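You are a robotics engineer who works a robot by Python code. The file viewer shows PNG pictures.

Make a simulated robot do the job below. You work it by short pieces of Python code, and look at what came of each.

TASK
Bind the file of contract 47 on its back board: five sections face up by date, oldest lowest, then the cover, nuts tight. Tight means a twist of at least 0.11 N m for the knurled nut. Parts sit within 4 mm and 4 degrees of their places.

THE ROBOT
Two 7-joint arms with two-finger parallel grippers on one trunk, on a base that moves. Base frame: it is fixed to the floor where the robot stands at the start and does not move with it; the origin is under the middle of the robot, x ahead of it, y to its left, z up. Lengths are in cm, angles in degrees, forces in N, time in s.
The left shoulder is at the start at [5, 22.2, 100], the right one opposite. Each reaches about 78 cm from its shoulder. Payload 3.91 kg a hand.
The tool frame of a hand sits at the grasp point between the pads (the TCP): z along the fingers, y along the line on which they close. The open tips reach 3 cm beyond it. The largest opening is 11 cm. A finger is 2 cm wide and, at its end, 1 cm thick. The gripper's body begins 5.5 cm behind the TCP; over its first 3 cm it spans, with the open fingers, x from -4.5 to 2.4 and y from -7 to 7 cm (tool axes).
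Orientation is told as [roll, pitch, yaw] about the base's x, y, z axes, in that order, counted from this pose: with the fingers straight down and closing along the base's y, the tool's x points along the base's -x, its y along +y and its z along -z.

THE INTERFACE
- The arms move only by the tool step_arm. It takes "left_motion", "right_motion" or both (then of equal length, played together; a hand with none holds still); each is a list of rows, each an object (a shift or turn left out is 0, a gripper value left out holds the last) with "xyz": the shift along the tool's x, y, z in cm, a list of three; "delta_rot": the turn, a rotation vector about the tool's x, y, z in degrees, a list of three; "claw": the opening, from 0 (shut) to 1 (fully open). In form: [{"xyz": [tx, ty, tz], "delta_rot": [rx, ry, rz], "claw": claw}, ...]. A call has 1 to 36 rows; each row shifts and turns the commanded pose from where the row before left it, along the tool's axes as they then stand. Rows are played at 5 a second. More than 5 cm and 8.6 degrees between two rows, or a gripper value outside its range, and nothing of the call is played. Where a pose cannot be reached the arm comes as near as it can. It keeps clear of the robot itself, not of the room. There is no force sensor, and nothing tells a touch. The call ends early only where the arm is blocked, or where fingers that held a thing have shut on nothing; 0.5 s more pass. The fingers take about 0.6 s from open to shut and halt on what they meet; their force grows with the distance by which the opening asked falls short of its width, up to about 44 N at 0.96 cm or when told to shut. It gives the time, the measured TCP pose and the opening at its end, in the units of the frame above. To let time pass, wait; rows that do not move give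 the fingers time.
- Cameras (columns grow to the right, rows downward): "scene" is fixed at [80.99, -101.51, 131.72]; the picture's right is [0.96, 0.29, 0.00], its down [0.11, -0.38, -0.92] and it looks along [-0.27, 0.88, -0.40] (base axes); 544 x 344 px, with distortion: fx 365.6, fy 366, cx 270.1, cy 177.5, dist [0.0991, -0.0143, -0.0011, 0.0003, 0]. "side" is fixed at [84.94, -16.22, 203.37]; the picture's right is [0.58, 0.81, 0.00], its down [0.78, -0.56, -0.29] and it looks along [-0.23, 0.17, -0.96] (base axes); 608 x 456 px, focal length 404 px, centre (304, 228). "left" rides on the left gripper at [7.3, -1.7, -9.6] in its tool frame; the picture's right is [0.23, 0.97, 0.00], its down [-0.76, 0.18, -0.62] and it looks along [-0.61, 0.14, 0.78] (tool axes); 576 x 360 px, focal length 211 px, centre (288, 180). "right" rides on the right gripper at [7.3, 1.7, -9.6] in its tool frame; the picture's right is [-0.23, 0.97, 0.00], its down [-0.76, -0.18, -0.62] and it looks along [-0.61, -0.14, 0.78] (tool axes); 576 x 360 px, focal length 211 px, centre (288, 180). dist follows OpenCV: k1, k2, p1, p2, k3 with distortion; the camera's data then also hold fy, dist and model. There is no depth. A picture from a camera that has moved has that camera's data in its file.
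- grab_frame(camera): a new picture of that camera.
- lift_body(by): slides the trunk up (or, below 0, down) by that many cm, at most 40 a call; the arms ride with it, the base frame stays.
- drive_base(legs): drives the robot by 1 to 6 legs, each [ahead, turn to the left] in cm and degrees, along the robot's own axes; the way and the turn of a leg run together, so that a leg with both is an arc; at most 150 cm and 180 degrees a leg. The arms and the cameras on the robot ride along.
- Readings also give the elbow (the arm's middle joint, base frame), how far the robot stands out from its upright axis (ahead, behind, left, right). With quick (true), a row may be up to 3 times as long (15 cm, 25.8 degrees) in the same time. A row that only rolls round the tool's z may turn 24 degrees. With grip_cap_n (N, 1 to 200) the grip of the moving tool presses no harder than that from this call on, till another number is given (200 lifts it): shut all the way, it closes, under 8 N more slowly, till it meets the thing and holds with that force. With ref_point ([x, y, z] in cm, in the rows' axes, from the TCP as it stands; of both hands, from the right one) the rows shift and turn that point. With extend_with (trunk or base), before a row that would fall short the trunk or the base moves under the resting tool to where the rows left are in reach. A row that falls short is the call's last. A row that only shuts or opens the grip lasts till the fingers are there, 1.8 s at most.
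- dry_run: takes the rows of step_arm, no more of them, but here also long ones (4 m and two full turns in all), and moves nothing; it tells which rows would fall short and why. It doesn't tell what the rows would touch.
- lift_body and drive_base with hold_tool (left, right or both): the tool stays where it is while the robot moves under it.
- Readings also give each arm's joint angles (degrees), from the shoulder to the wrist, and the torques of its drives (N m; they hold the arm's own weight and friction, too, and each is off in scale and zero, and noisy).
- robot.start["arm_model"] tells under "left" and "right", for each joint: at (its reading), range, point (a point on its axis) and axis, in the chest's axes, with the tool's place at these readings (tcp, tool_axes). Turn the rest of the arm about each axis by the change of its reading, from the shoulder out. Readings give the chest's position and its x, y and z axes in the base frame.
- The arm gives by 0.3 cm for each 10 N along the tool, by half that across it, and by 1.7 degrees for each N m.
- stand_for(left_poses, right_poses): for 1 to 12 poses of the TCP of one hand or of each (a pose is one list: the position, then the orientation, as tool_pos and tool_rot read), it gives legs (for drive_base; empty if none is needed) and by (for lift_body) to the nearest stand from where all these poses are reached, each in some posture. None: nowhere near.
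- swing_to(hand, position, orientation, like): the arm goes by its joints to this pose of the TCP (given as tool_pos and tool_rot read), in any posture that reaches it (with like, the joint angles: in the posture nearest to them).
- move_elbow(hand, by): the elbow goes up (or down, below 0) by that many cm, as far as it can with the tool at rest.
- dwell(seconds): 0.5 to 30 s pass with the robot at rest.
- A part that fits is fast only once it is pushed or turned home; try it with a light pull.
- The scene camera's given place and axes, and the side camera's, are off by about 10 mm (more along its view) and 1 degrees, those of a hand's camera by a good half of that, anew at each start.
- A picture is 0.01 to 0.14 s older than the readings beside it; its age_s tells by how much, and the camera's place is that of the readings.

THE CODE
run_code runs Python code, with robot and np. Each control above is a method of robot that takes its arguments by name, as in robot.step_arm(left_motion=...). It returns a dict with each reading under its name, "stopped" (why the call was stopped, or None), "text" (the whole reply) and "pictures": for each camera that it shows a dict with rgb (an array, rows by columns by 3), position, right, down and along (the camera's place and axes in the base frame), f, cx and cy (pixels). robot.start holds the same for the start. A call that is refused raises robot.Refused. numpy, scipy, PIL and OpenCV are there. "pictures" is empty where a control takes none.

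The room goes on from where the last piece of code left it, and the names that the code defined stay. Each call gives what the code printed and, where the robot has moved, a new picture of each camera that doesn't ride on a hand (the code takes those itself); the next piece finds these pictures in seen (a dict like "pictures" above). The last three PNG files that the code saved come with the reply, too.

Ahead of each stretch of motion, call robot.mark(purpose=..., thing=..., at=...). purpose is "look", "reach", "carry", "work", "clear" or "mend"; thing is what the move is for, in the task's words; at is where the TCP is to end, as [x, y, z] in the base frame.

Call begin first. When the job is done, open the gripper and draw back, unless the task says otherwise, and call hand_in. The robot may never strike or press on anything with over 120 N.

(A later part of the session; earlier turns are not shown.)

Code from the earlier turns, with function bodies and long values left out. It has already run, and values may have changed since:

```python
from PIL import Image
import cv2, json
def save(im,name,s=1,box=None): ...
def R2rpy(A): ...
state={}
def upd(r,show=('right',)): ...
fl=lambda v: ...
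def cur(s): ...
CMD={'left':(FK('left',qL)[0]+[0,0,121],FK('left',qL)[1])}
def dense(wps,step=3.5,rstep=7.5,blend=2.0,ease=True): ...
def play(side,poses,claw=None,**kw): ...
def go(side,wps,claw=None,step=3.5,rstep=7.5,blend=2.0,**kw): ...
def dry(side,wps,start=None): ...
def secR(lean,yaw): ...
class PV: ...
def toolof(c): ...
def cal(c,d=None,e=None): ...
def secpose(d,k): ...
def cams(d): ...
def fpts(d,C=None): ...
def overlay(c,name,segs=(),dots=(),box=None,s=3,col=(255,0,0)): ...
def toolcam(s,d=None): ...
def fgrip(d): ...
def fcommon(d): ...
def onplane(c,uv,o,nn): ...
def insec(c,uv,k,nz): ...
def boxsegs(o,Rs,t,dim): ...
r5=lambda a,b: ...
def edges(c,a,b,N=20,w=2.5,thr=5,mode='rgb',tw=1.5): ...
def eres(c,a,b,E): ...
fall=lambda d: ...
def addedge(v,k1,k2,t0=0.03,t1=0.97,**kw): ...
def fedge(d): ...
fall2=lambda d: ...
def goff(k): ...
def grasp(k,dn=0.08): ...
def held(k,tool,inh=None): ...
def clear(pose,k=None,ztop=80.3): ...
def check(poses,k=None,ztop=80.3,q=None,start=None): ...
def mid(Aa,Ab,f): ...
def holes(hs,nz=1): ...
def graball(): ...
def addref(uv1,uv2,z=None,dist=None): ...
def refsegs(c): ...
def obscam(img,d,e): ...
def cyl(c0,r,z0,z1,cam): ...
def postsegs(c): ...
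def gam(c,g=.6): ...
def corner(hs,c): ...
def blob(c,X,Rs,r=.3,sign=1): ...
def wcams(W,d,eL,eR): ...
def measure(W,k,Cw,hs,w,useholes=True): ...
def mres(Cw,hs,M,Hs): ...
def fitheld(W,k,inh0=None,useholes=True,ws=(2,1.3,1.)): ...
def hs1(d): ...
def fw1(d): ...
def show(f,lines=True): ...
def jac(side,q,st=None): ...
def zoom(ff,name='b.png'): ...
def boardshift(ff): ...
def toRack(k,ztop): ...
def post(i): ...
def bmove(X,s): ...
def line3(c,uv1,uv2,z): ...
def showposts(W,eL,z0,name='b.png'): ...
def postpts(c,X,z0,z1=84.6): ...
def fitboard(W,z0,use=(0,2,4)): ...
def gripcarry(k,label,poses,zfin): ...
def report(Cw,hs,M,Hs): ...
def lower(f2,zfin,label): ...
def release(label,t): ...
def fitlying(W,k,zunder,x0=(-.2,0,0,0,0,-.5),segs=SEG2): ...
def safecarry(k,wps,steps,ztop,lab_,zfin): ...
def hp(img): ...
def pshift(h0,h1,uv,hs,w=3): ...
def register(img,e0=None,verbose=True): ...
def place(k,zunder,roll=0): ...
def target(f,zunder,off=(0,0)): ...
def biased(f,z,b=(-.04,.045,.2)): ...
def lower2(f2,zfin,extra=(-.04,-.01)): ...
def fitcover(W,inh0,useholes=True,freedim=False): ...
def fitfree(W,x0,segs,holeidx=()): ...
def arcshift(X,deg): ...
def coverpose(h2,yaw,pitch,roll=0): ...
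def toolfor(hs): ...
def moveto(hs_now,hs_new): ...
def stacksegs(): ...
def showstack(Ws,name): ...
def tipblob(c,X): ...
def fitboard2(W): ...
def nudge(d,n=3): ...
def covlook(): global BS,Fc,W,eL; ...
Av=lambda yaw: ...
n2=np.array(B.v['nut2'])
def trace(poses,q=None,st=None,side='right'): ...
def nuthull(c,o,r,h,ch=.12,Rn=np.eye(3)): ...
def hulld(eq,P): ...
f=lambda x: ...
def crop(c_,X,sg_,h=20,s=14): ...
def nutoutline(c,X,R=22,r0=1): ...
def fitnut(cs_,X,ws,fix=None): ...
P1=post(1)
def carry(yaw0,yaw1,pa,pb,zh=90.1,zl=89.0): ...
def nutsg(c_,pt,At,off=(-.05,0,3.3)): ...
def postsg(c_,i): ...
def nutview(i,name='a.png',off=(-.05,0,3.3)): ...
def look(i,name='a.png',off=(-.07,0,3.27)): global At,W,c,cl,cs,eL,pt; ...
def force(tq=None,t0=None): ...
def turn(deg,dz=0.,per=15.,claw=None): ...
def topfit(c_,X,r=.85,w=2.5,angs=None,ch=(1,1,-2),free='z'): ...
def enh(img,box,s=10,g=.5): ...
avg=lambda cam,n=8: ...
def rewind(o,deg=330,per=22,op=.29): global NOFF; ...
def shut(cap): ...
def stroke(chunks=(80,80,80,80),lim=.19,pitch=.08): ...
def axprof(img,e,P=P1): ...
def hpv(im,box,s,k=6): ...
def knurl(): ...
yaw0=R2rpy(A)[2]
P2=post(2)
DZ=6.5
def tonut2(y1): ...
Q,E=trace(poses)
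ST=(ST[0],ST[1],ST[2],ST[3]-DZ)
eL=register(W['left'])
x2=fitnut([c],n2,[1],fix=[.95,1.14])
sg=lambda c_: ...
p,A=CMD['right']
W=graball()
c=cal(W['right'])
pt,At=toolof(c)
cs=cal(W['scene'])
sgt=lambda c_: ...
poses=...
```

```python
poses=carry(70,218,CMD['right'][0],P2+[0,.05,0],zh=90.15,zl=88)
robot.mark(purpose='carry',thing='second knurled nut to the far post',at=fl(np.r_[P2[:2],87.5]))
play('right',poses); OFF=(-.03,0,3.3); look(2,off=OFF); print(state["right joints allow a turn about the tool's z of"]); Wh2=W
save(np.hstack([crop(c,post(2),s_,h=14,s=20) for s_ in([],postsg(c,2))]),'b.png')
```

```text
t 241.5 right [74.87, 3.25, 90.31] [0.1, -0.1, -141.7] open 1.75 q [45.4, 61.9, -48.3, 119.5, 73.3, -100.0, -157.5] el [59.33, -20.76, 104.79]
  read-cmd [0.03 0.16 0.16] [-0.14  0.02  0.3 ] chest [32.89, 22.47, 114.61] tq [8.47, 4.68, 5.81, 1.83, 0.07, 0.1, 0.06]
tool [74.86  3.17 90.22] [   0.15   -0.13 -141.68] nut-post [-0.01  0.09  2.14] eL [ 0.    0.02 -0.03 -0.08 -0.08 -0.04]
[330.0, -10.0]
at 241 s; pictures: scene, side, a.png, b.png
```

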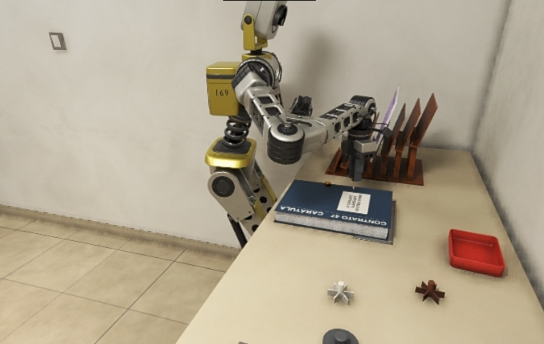

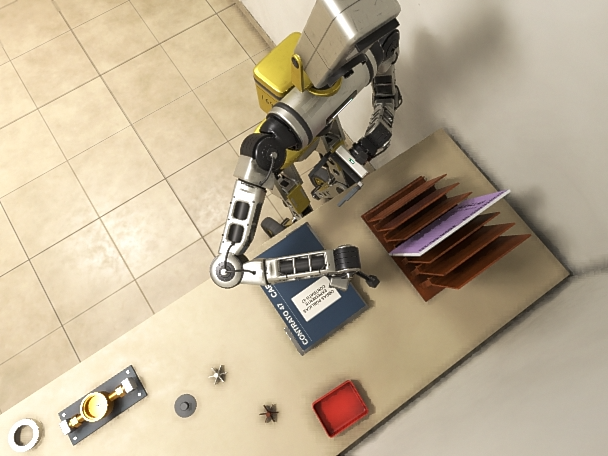

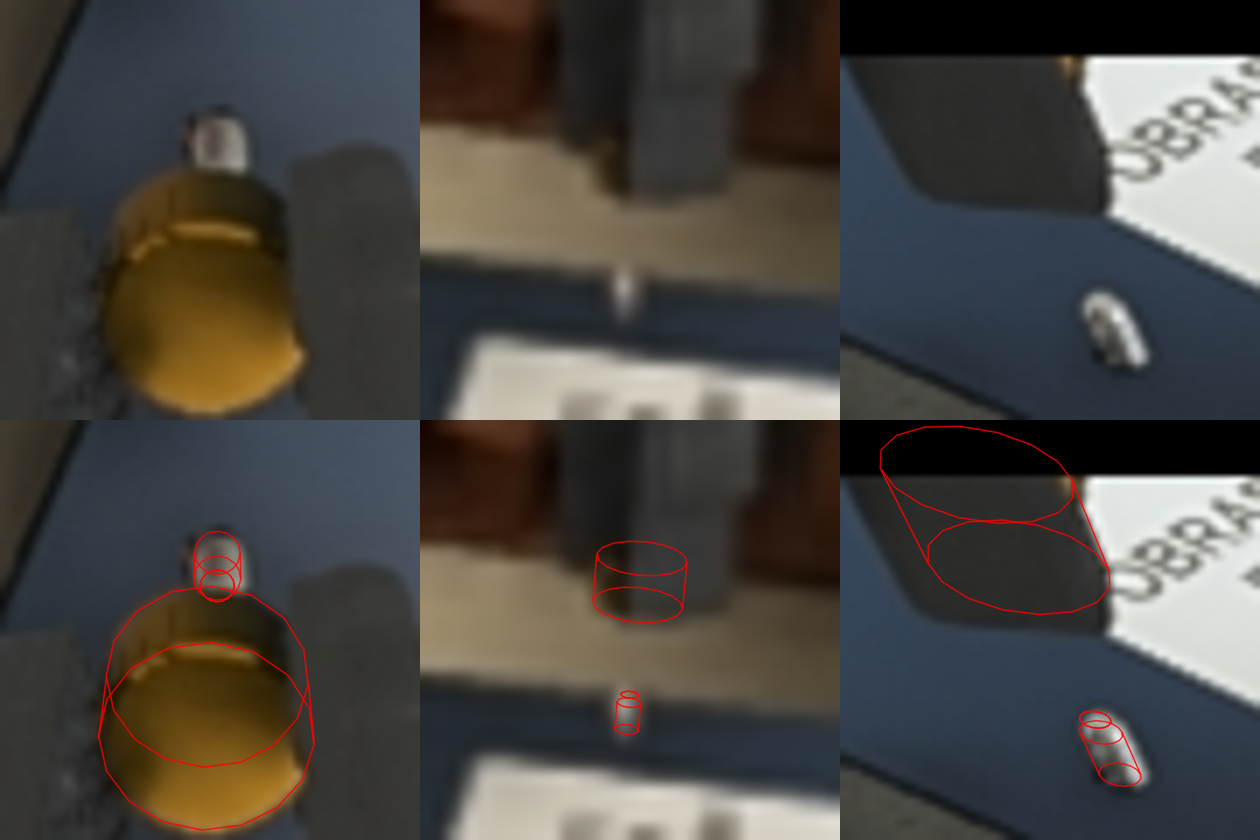

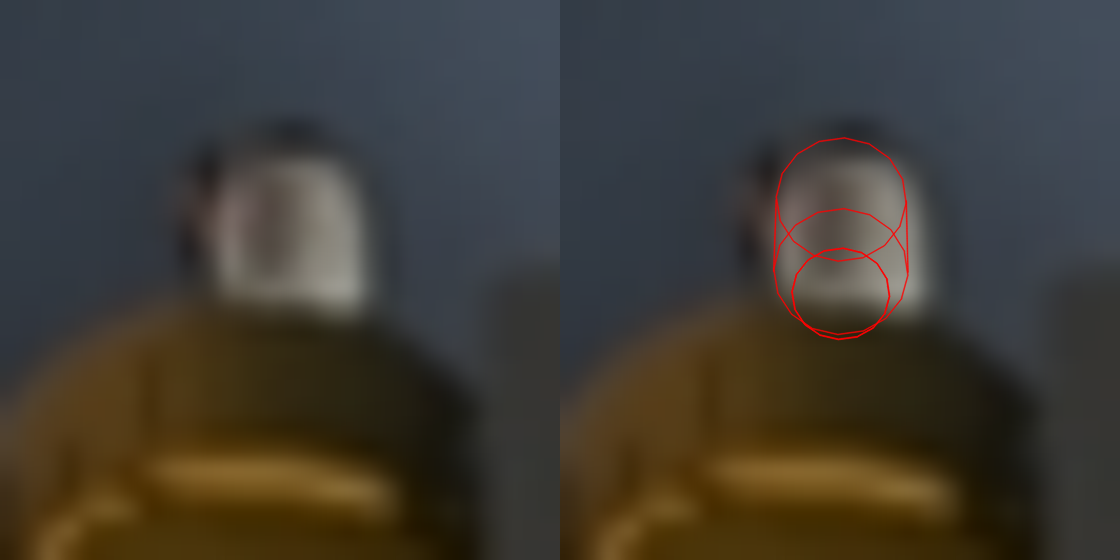

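```python
tqa=np.array(state['right_joint torques'])
p,A=CMD['right']; go('right',[(p+[0,-.13,-2.03],A)],step=.9,blend=1.5); look(2,off=OFF); tq0=(tqa+np.array(state['right_joint torques']))/2
cH=cal(Wh2['right']); X1=np.r_[post(1)[:2],84.6]
save(np.hstack([crop(c_,X1,cyl(X1,.93,84.0,85.15,c_),h=20,s=14) for c_ in(cH,c)]),'b.png')
Image.fromarray(cv2.resize(W['right']['rgb'].astype(np.uint8),None,fx=2,fy=2,interpolation=cv2.INTER_CUBIC)).save('c.png')
```

```text
t 242.5 right [74.87, 3.02, 88.14] [0.1, -0.1, -141.7] open 1.75 q [43.0, 62.0, -49.6, 118.6, 70.8, -97.0, -158.3] el [59.01, -20.76, 104.32]
  read-cmd [0.03 0.06 0.02] [-0.14  0.02  0.3 ] chest [32.89, 22.47, 114.61] tq [8.57, 4.14, 5.44, 1.7, -0.07, 0.09, 0.02]
tool [74.85  2.98 88.04] [   0.12   -0.05 -141.7 ] nut-post [-0.01 -0.09 -0.03] eL [ 0.    0.02 -0.04 -0.07 -0.08 -0.03]
at 243 s; pictures: scene, side, a.png, b.png, c.png
```

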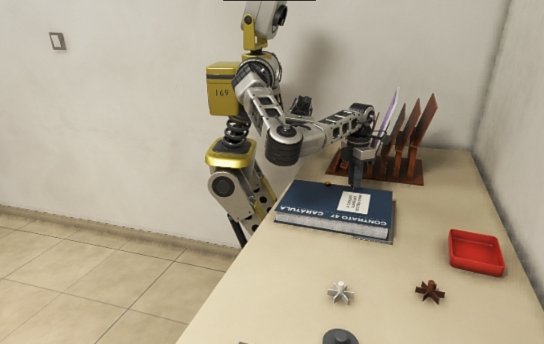

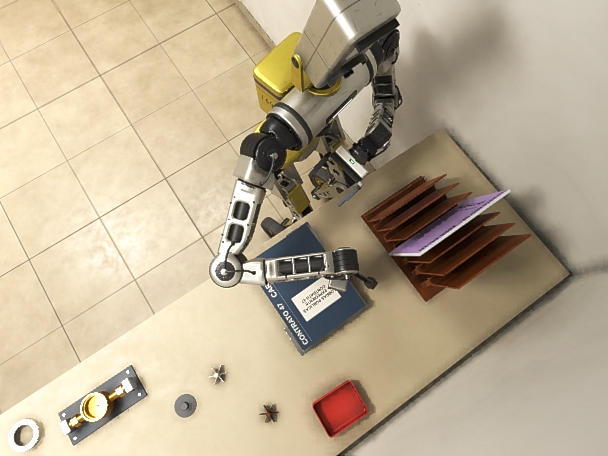

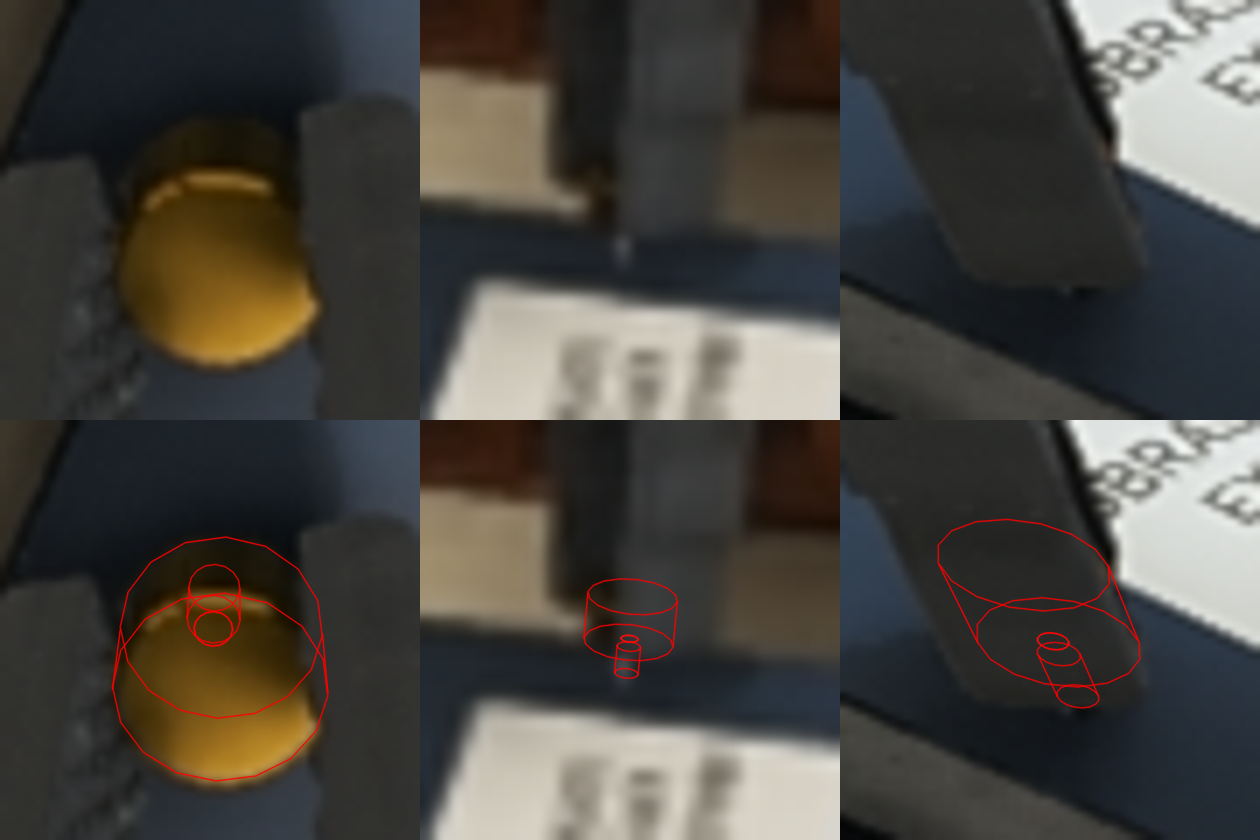

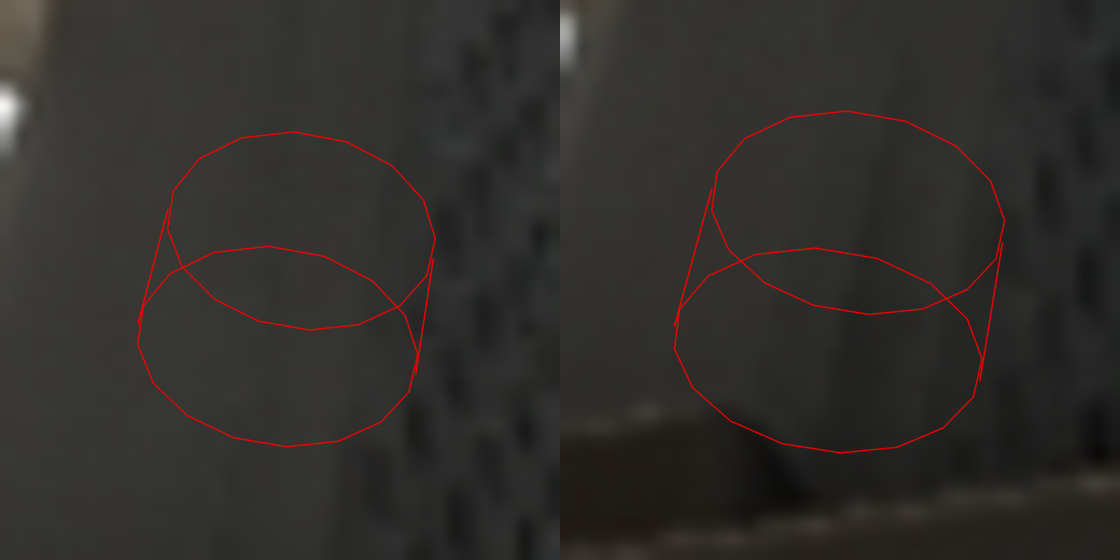

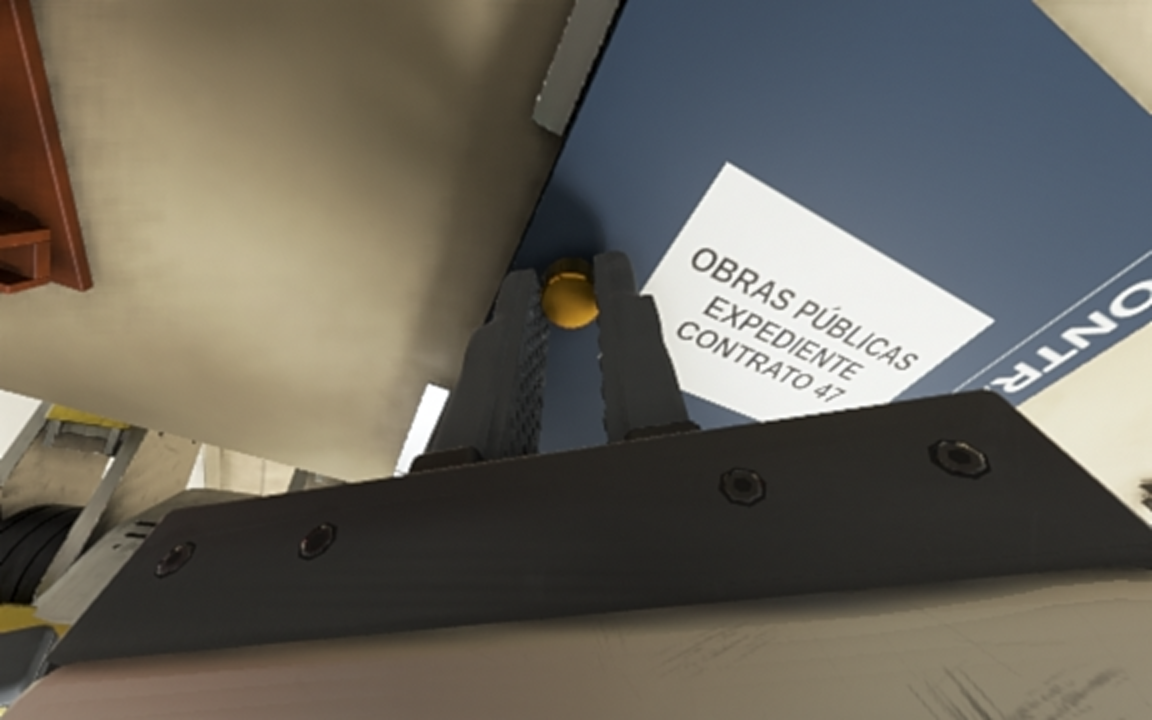

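```python
p,A=CMD['right']; go('right',[(p+[.01,.03,-.62],A)],step=.2,blend=1,claw=0.0,grip_cap_n=34); print('applied',force()); look(2,off=OFF)
```

```text
t 243.6 right [74.84, 3.11, 87.64] [0.1, -0.1, -141.7] open 1.75 q [42.4, 61.9, -49.9, 118.3, 70.2, -96.3, -158.5] el [58.86, -20.65, 104.19]
  read-cmd [-0.01  0.12  0.14] [-0.14  0.02  0.3 ] chest [32.87, 22.47, 114.62] tq [8.16, 4.46, 5.31, 1.24, 0.08, 0.06, 0.01]
applied [ 0.38 -0.44 -1.33  0.07  0.12  0.02]
tool [74.81  3.01 87.55] [   0.1    -0.03 -141.71] nut-post [-0.06 -0.06 -0.53] eL [-0.01  0.02 -0.03 -0.08 -0.09 -0.04]
at 244 s; pictures: scene, side, a.png
```

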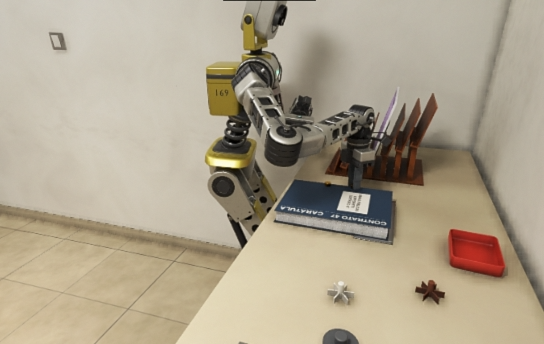

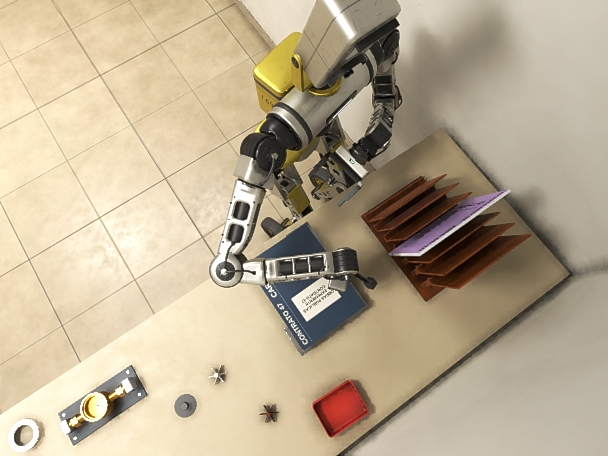

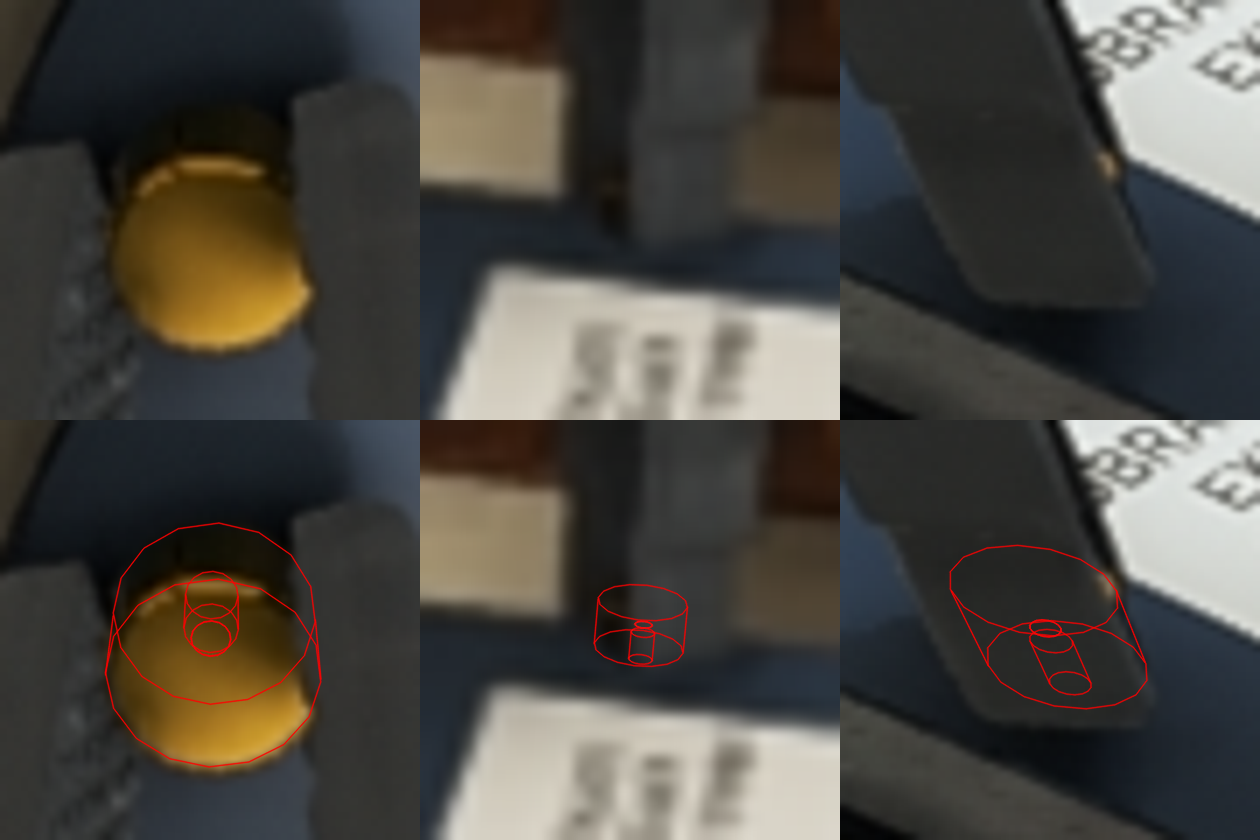

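```python
NOFF=np.array([-.05,0,0])
robot.mark(purpose='work',thing='knurled nut on the far post: screw it tight',at=fl(CMD['right'][0]))
turn(80,-.08,20); print('applied',force()); look(2,'b.png',off=OFF); print(axprof(W['left'],eL,P2)); Rb=avg('right'); Lb=avg('left')
if state['right_joint torques'][6]<.2:
    turn(180,-.05,20); print('applied',force()); look(2,off=OFF); print(axprof(W['left'],eL,P2))
```

```text
t 244.9 right [74.84, 3.08, 87.62] [0.1, 0.0, 138.1] open 1.75 q [36.9, 59.4, -42.8, 118.2, 67.9, -99.8, -79.8] el [58.3, -20.59, 102.31]
  read-cmd [-0.01  0.15  0.2 ] [-0.07  0.07  0.1 ] chest [32.86, 22.49, 114.62] tq [6.83, 4.6, 4.38, 1.35, -0.07, 0.05, 0.09]
applied [-0.35 -0.46 -4.78  0.01 -0.07 -0.05]
tool [74.85  3.04 87.57] [  0.06   0.01 138.11] nut-post [-0.01  0.01 -0.51] eL [-0.02  0.02 -0.04 -0.06 -0.09 -0.03]
[85.46 84.27]
t 247.2 right [74.71, 3.16, 87.62] [0.1, -0.5, -42.0] open 1.75 q [32.6, 56.9, -37.2, 118.8, 65.1, -102.8, 99.4] el [58.16, -19.65, 100.96]
  read-cmd [-0.07  0.16  0.25] [-0.26 -0.44  0.  ] chest [32.88, 22.48, 114.6] tq [6.46, 3.83, 3.46, 2.19, 0.45, -0.07, 0.09]
applied [-3.45  1.17 -4.79 -0.09 -0.14 -0.04]
tool [74.77  3.05 87.58] [  0.14  -0.53 -41.99] nut-post [-0.02 -0.03 -0.49] eL [-0.01  0.03 -0.03 -0.09 -0.11 -0.04]
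[85.41 84.21]
at 247 s; pictures: scene, side, b.png, a.png
```

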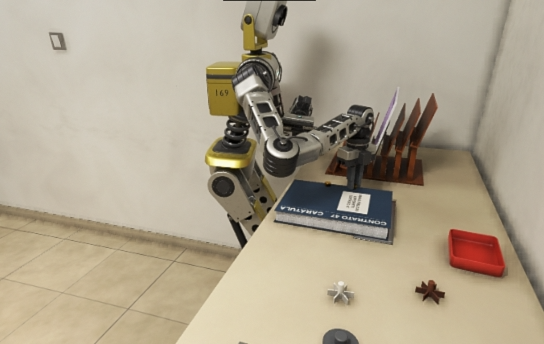

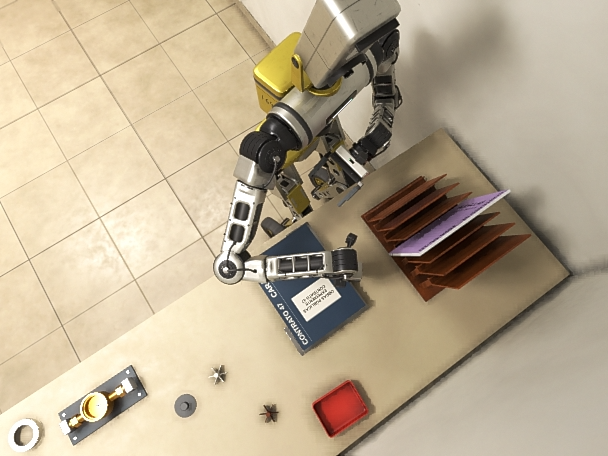

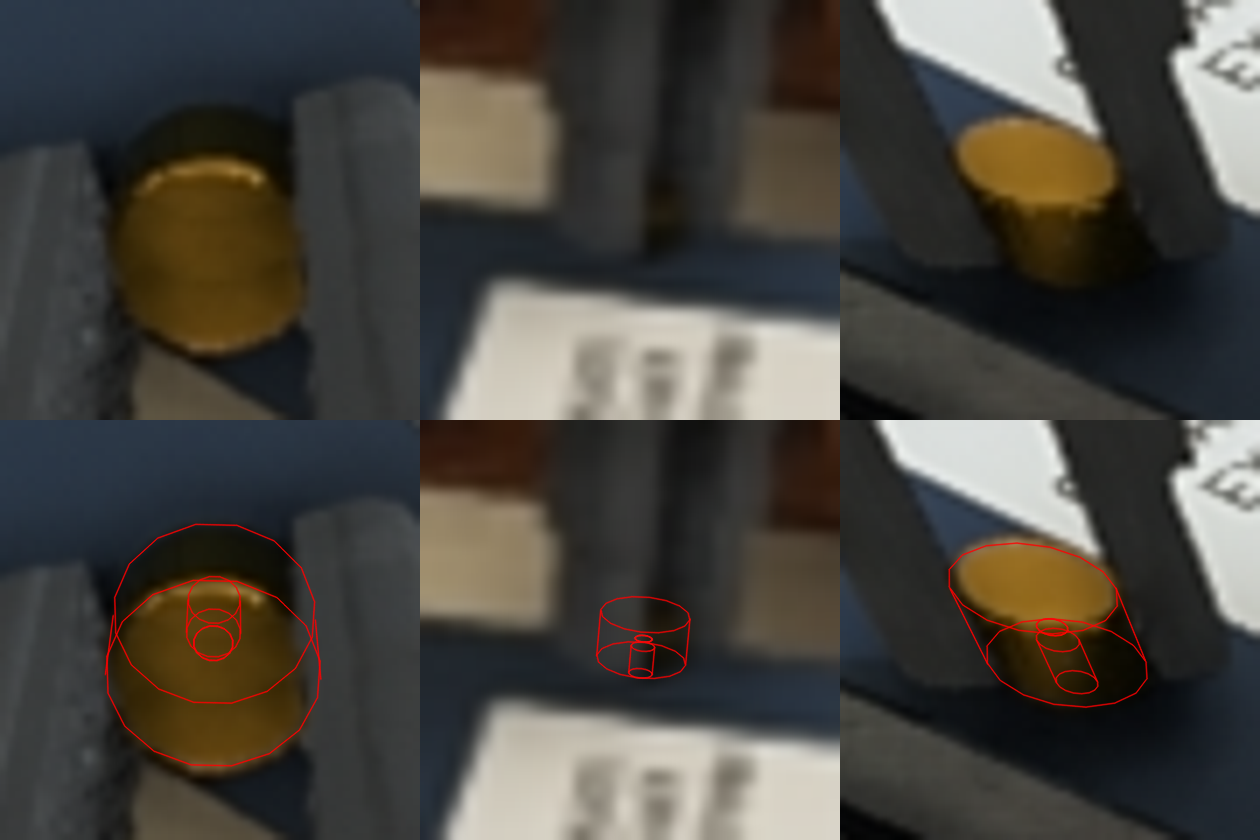

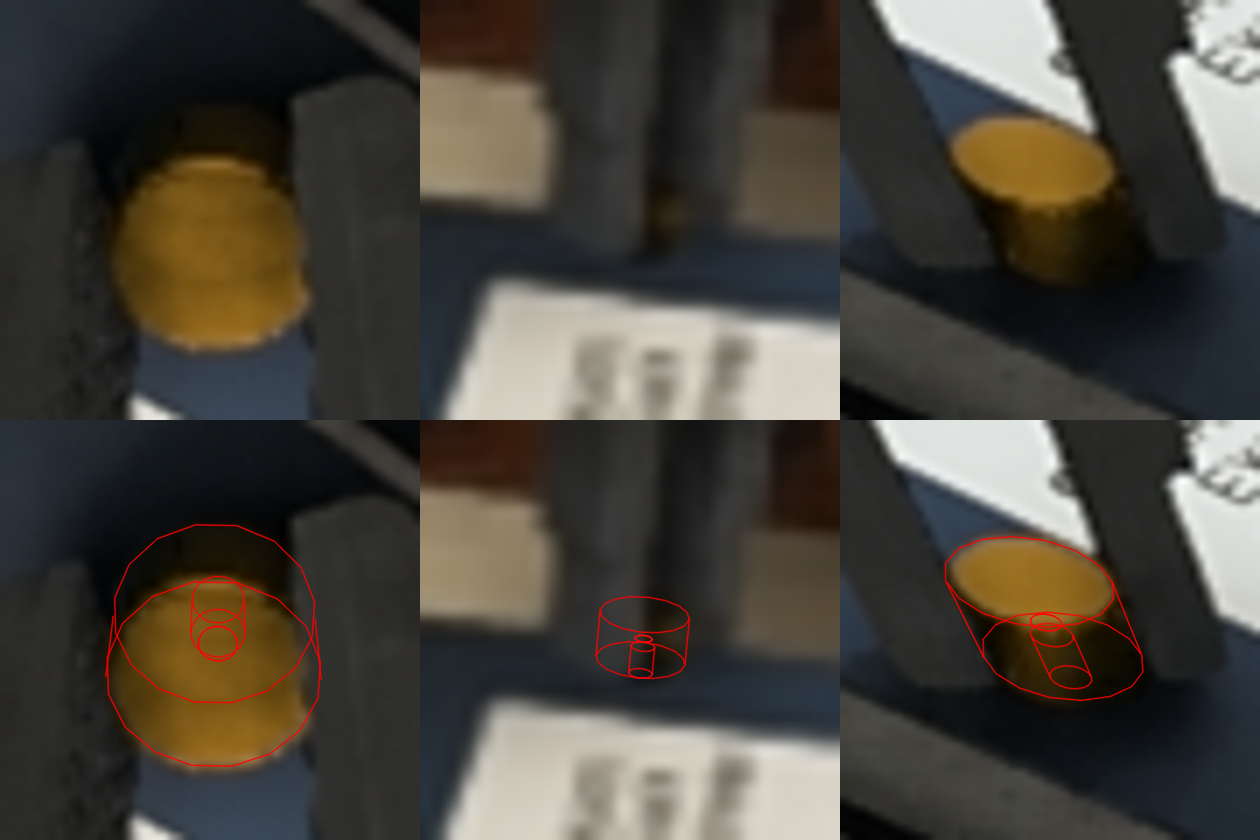

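```python
turn(65,0,22)
p,A=CMD['right']; O2=p+A@NOFF+[.03,0,0]; O2[2]=87.27; print(O2)
rewind(O2,325); tq0=np.array(state['right_joint torques']); shut(30)
turn(260,-.072,22); print('applied',force()); look(2,off=(0,0,3.1)); print(axprof(W['left'],eL,P2))
```

```text
t 248.2 right [74.75, 3.17, 87.61] [0.2, -0.2, -107.0] open 1.75 q [30.2, 54.4, -33.3, 118.4, 63.5, -105.8, 163.0] el [58.0, -19.05, 99.94]
  read-cmd [-0.08  0.16  0.24] [-0.25 -0.13  0.  ] chest [32.77, 22.51, 114.59] tq [6.53, 3.43, 3.81, 2.04, 0.23, 0.33, 0.06]
[74.84  2.96 87.27]
t 252.1 right [74.78, 3.18, 87.15] [0.0, 0.0, -141.4] open 3.25 q [50.9, 64.7, -61.0, 118.3, 72.8, -91.0, -157.1] el [59.31, -21.38, 106.29]
  read-cmd [-0.06  0.22 -0.12] [0.  0.  0.6] chest [32.8, 22.52, 114.6] tq [9.25, 4.06, 5.57, 1.35, 0.04, 0.05, 0.0]
t 253.1 right [74.81, 3.15, 87.16] [0.0, 0.1, -141.4] open 1.78 q [50.8, 64.7, -61.0, 118.3, 72.8, -91.0, -157.2] el [59.31, -21.38, 106.29]
t 256.0 right [74.81, 3.15, 87.1] [0.1, 0.0, -42.0] open 1.78 q [35.0, 58.6, -41.1, 118.1, 66.8, -100.2, 99.8] el [58.16, -19.91, 101.87]
  read-cmd [-0.03  0.19 -0.1 ] [ 0.07 -0.07 -0.  ] chest [32.8, 22.52, 114.63] tq [8.12, 4.71, 5.42, 1.96, -0.01, -0.02, 0.06]
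applied [-1.63 -0.6  -0.69  0.02 -0.24 -0.06]
tool [74.82  3.08 87.06] [  0.07   0.08 -42.  ] nut-post [-0.02  0.04 -0.82] eL [ 0.    0.03 -0.05 -0.09 -0.1  -0.05]
[85.33 84.16]
at 256 s; pictures: scene, side, a.png
```

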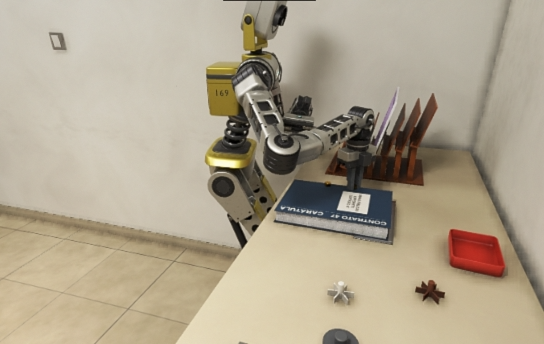

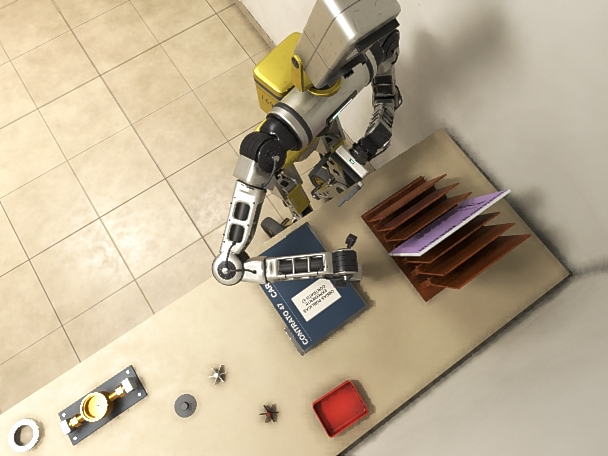

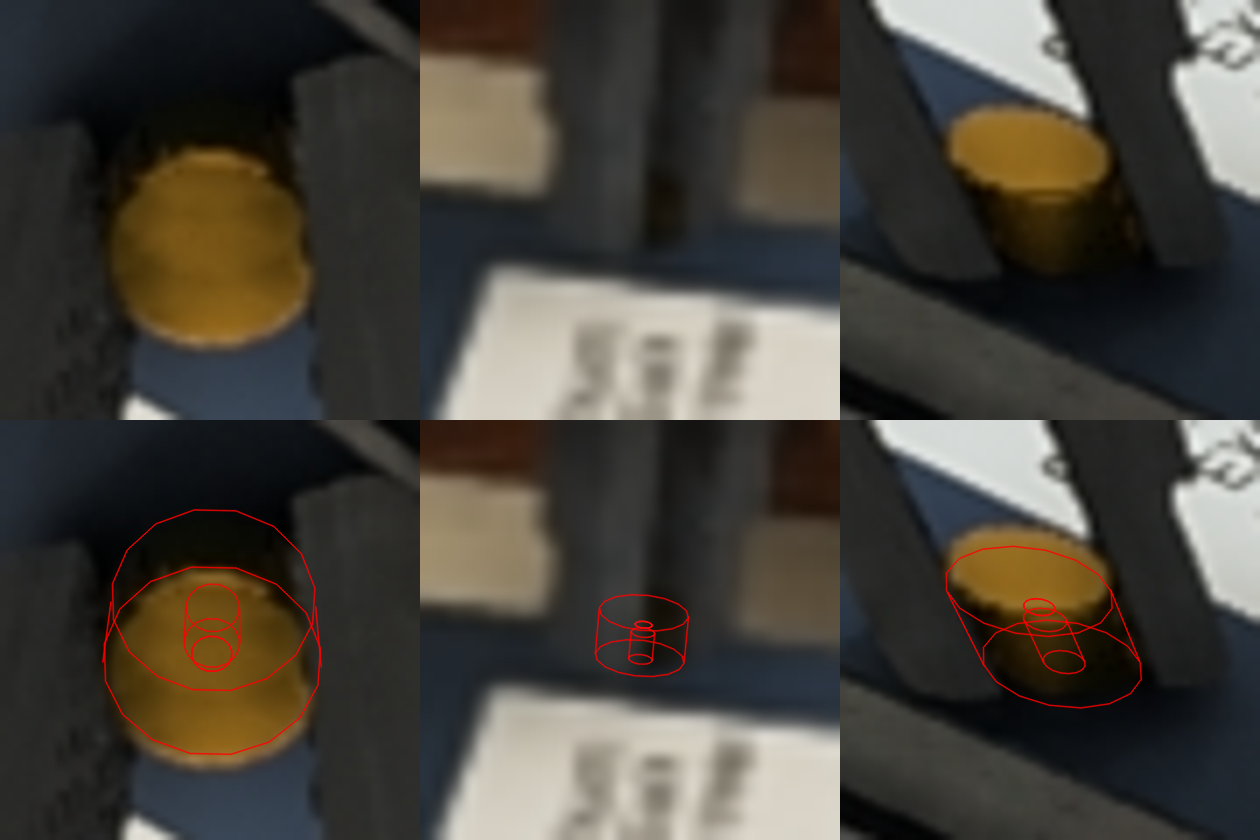

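```python
turn(65,-.01,22)
O2=np.array([74.86,2.97,87.39]); rewind(O2,325); tq0=np.array(state['right_joint torques']); shut(30)
turn(260,-.072,22); print('applied',force()); look(2,off=(0,0,3.1)); print(axprof(W['left'],eL,P2))
```

```text
t 257.0 right [74.75, 2.99, 87.19] [0.1, 0.0, -106.9] open 1.78 q [29.1, 54.4, -32.8, 118.2, 63.1, -105.1, 162.5] el [57.63, -18.85, 99.59]
  read-cmd [-0.09  0.03  0.  ] [-0.03 -0.1   0.1 ] chest [32.8, 22.52, 114.63] tq [8.38, 4.88, 5.79, 1.86, -0.14, -0.06, 0.04]
t 260.9 right [74.77, 3.02, 87.43] [0.1, 0.1, -141.4] open 3.17 q [51.2, 64.8, -61.4, 118.5, 72.7, -91.0, -156.9] el [59.36, -21.31, 106.46]
  read-cmd [-0.09  0.05  0.04] [-0.02 -0.14  0.6 ] chest [32.8, 22.52, 114.64] tq [9.3, 4.09, 5.56, 1.43, 0.05, 0.02, 0.02]
t 261.7 right [74.8, 2.99, 87.44] [0.1, 0.1, -141.3] open 1.84 q [51.2, 64.8, -61.3, 118.5, 72.7, -91.0, -157.0] el [59.82, -21.58, 106.32]
t 264.6 right [74.82, 2.99, 87.38] [-0.1, 0.0, -41.9] open 1.81 q [35.5, 58.8, -41.6, 118.1, 67.0, -100.1, 99.9] el [58.37, -19.94, 101.85]
  read-cmd [-0.04  0.02  0.06] [-0.07  0.07  0.1 ] chest [32.76, 22.44, 114.72] tq [7.09, 4.48, 4.94, 1.72, -0.06, 0.08, 0.07]
applied [-1.1  -0.32 -3.71  0.05 -0.25 -0.05]
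tool [74.85  2.96 87.29] [ -0.11   0.02 -41.94] nut-post [-0.   -0.09 -0.58] eL [-0.01  0.03 -0.04 -0.08 -0.1  -0.04]
[85.27 84.09]
at 265 s; pictures: scene, side, a.png
```

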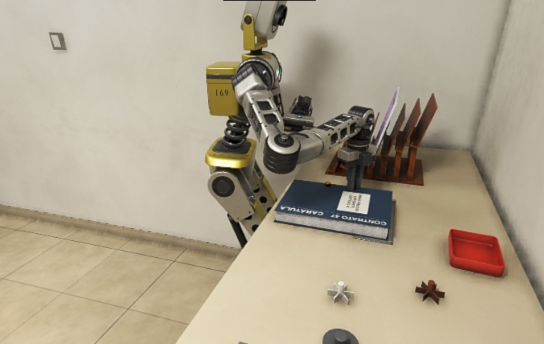

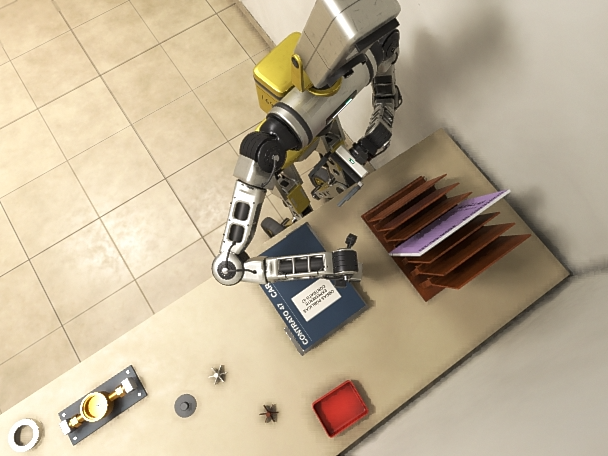

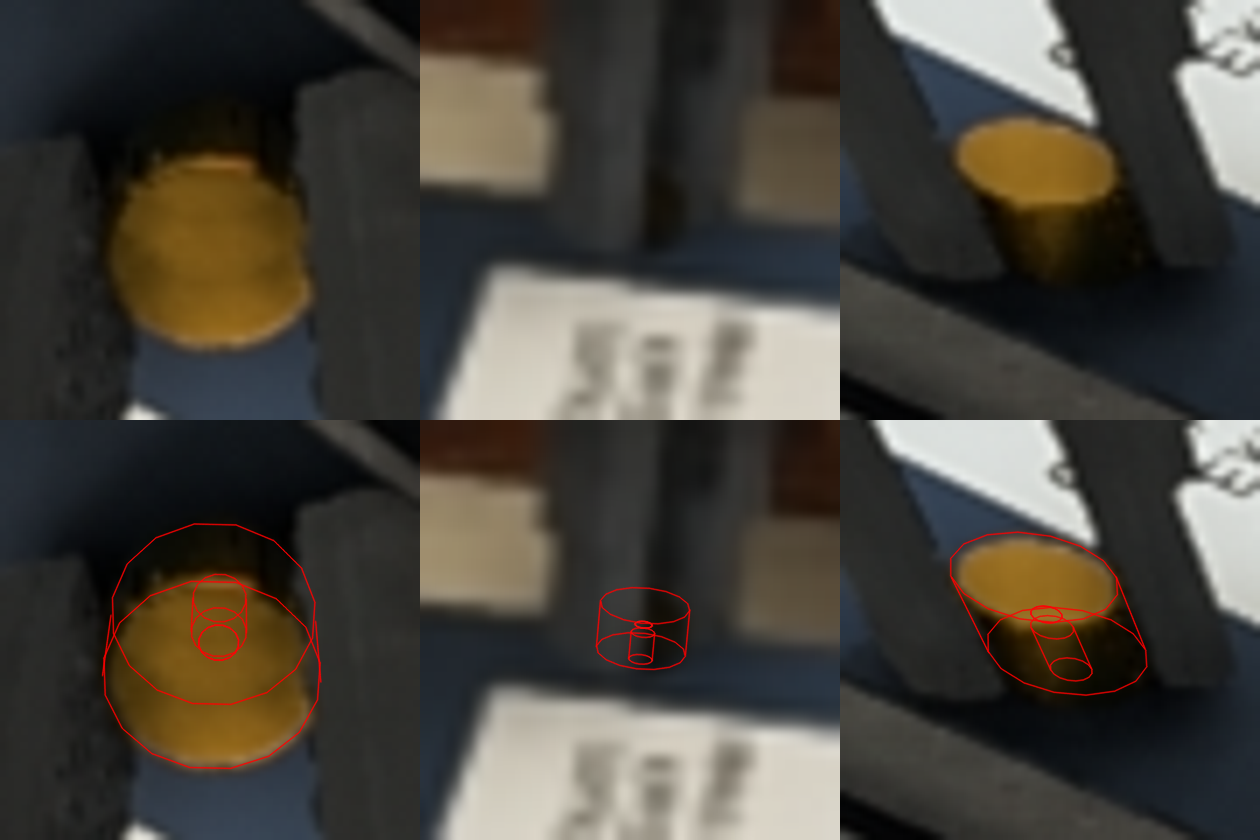

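```python
turn(65,-.01,22)
if state['right_joint torques'][6]<.15:
    O2=np.array([74.87,2.97,87.35]); rewind(O2,325); tq0=np.array(state['right_joint torques']); shut(34)
    tot=stroke((110,85,65,65),lim=.15)
look(2,off=(0,0,3.2)); print(axprof(W['left'],eL,P2),axprof(W['left'],eL,P1))
```

```text
t 265.6 right [74.79, 3.09, 87.29] [-0.1, -0.1, -107.1] open 1.81 q [29.6, 54.6, -33.3, 118.2, 63.4, -105.0, 162.8] el [57.49, -19.15, 99.52]
  read-cmd [-0.07  0.12 -0.02] [-0.07  0.12 -0.1 ] chest [32.76, 22.44, 114.72] tq [7.09, 4.69, 4.51, 1.69, -0.02, -0.09, 0.08]
t 269.5 right [74.75, 3.13, 87.24] [0.2, -0.1, -141.3] open 3.19 q [51.0, 64.6, -61.4, 118.3, 72.5, -91.1, -157.1] el [59.27, -21.41, 106.48]
  read-cmd [-0.12  0.16 -0.11] [-0.22 -0.05  0.7 ] chest [32.78, 22.44, 114.75] tq [9.01, 4.3, 5.48, 1.81, -0.02, 0.1, 0.04]
t 270.3 right [74.77, 3.1, 87.25] [0.3, 0.0, -141.6] open 1.8 q [51.0, 64.6, -61.4, 118.3, 72.5, -91.1, -156.9] el [59.27, -21.41, 106.48]
t 272.4 right [74.8, 3.02, 87.21] [-0.1, 0.0, 108.5] open 1.8 q [45.4, 63.2, -54.6, 118.2, 70.9, -93.6, -47.9] el [58.8, -21.16, 105.33]
  read-cmd [-0.07  0.05 -0.12] [ 0.03 -0.09  0.5 ] chest [32.78, 22.45, 114.78] tq [9.74, 4.86, 6.33, 1.83, -0.03, -0.13, -0.01]
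   turned 110 applied [-0.18 -1.3   3.21  0.03  0.05  0.05]
t 274.3 right [74.81, 3.0, 87.19] [0.1, -0.2, 23.1] open 1.8 q [39.1, 61.0, -46.8, 118.4, 68.5, -97.0, 36.0] el [58.74, -20.26, 103.21]
  read-cmd [-0.06  0.03 -0.12] [ 0.17 -0.14  0.1 ] chest [32.81, 22.45, 114.79] tq [8.28, 5.81, 6.0, 2.39, 0.24, -0.48, 0.07]
   turned 195 applied [-3.34 -2.83  3.05  0.13 -0.08 -0.03]
t 275.4 right [74.81, 2.99, 87.18] [-0.1, -0.3, -41.6] open 1.8 q [35.5, 58.9, -41.8, 118.3, 66.8, -100.0, 99.8] el [58.17, -19.91, 102.15]
  read-cmd [-0.06  0.02 -0.11] [-0.27 -0.16  0.4 ] chest [32.79, 22.54, 114.6] tq [10.14, 5.26, 7.15, 2.52, -0.1, 0.06, 0.0]
   turned 260 applied [-0.25 -1.1   5.39  0.1  -0.08  0.04]
t 276.6 right [74.81, 2.98, 87.17] [0.0, -0.2, -106.5] open 1.8 q [30.7, 55.5, -35.0, 118.2, 64.1, -104.1, 162.9] el [57.74, -19.27, 100.36]
  read-cmd [-0.06  0.01 -0.11] [-0.19  0.06  0.5 ] chest [32.8, 22.54, 114.6] tq [10.27, 5.25, 7.1, 2.58, -0.2, -0.05, 0.0]
   turned 325 applied [-0.23 -1.43  5.54  0.03 -0.1   0.04]
tool [74.74  2.94 87.12] [   0.02   -0.16 -106.55] nut-post [-0.11 -0.11 -0.86] eL [ 0.02  0.03 -0.04 -0.07 -0.06 -0.03]
[85.23 84.07] [85.21 84.03]
at 277 s; pictures: scene, side, a.png
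```

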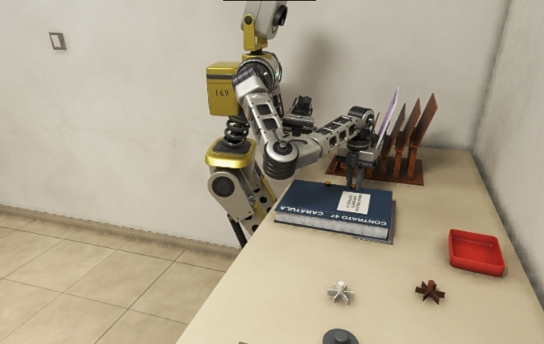

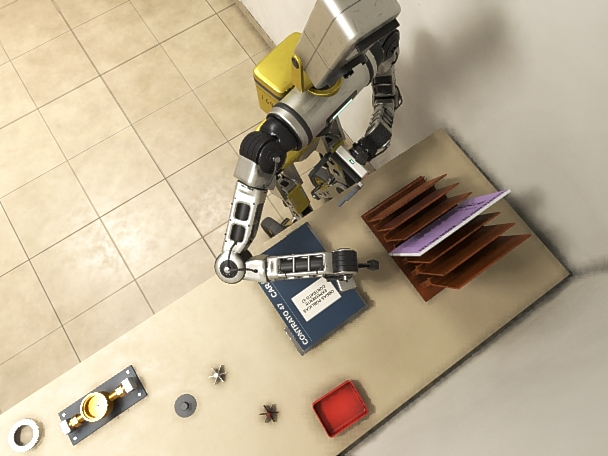

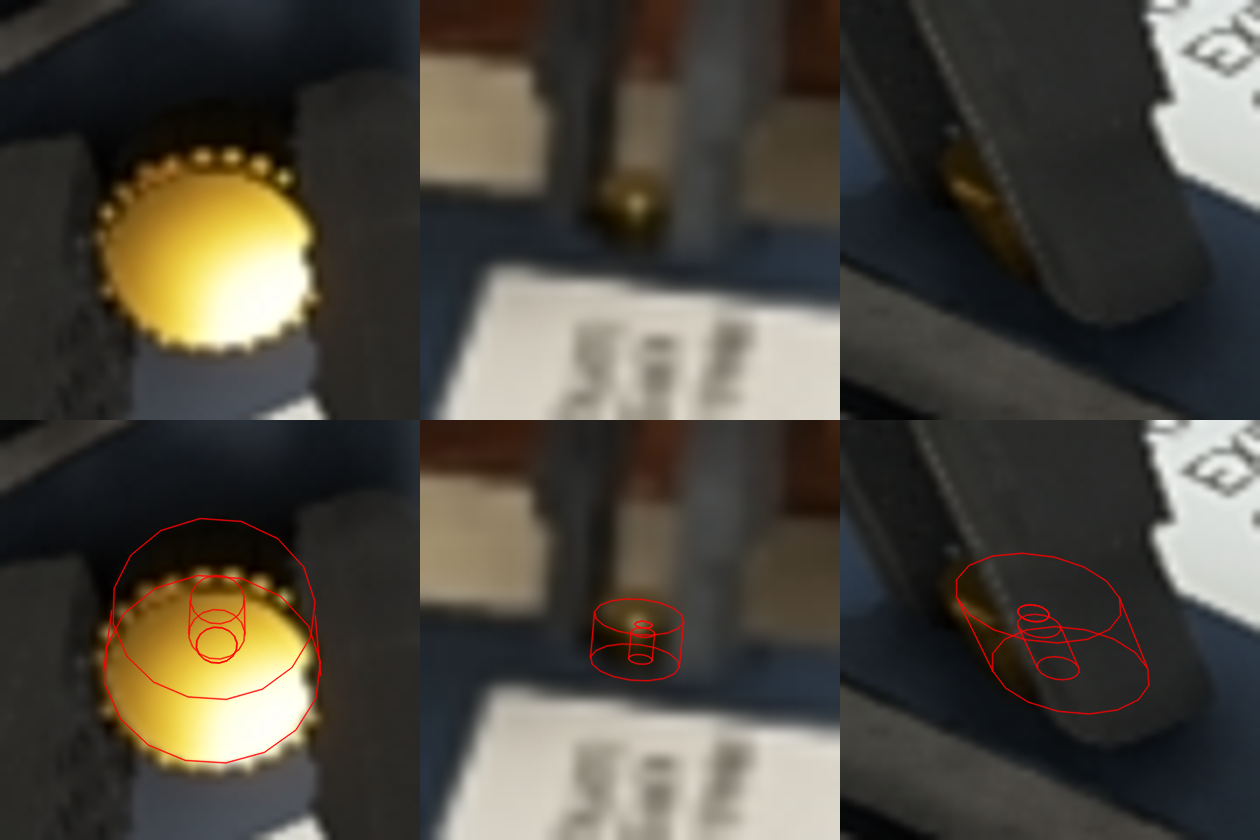

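```python
O2=np.array([74.88,2.99,87.32]); rewind(O2,240); tq0=np.array(state['right_joint torques']); shut(200)
tot=stroke((70,25,25,25,25,25,25),lim=.14,pitch=.05)
look(2,off=(0,0,3.2)); print(axprof(W['left'],eL,P2),axprof(W['left'],eL,P1)); Ra=avg('right')
```

```text
t 279.7 right [74.7, 2.93, 87.27] [0.0, -0.1, 133.7] open 3.22 q [46.2, 63.6, -55.2, 118.4, 71.6, -93.4, -73.0] el [59.28, -21.04, 105.36]
  read-cmd [-0.18 -0.06 -0.05] [0.07 0.07 0.7 ] chest [32.77, 22.55, 114.6] tq [8.36, 4.92, 5.16, 1.41, 0.0, 0.03, 0.01]
t 280.5 right [74.72, 2.95, 87.26] [-0.1, -0.1, 133.3] open 1.72 q [46.2, 63.6, -55.2, 118.4, 71.6, -93.4, -72.6] el [58.77, -21.25, 105.57]
t 282.2 right [74.75, 2.96, 87.24] [-0.1, -0.2, 63.6] open 1.72 q [42.7, 62.3, -50.9, 118.4, 70.1, -95.2, -3.6] el [58.72, -20.66, 104.49]
  read-cmd [-0.13 -0.03 -0.07] [ 0.13 -0.18  0.6 ] chest [32.76, 22.55, 114.64] tq [7.67, 4.22, 4.8, 1.0, -0.08, 0.09, -0.06]
   turned 70 applied [ 0.96  0.52 -2.44 -0.05  0.06  0.07]
tool [74.83  3.03 87.23] [-0.14 -0.13 63.57] nut-post [ 0.   -0.01 -0.75] eL [ 0.    0.02 -0.05 -0.07 -0.08 -0.04]
[85.28 83.68] [85.18 84.04]
at 282 s; pictures: scene, side, a.png
```

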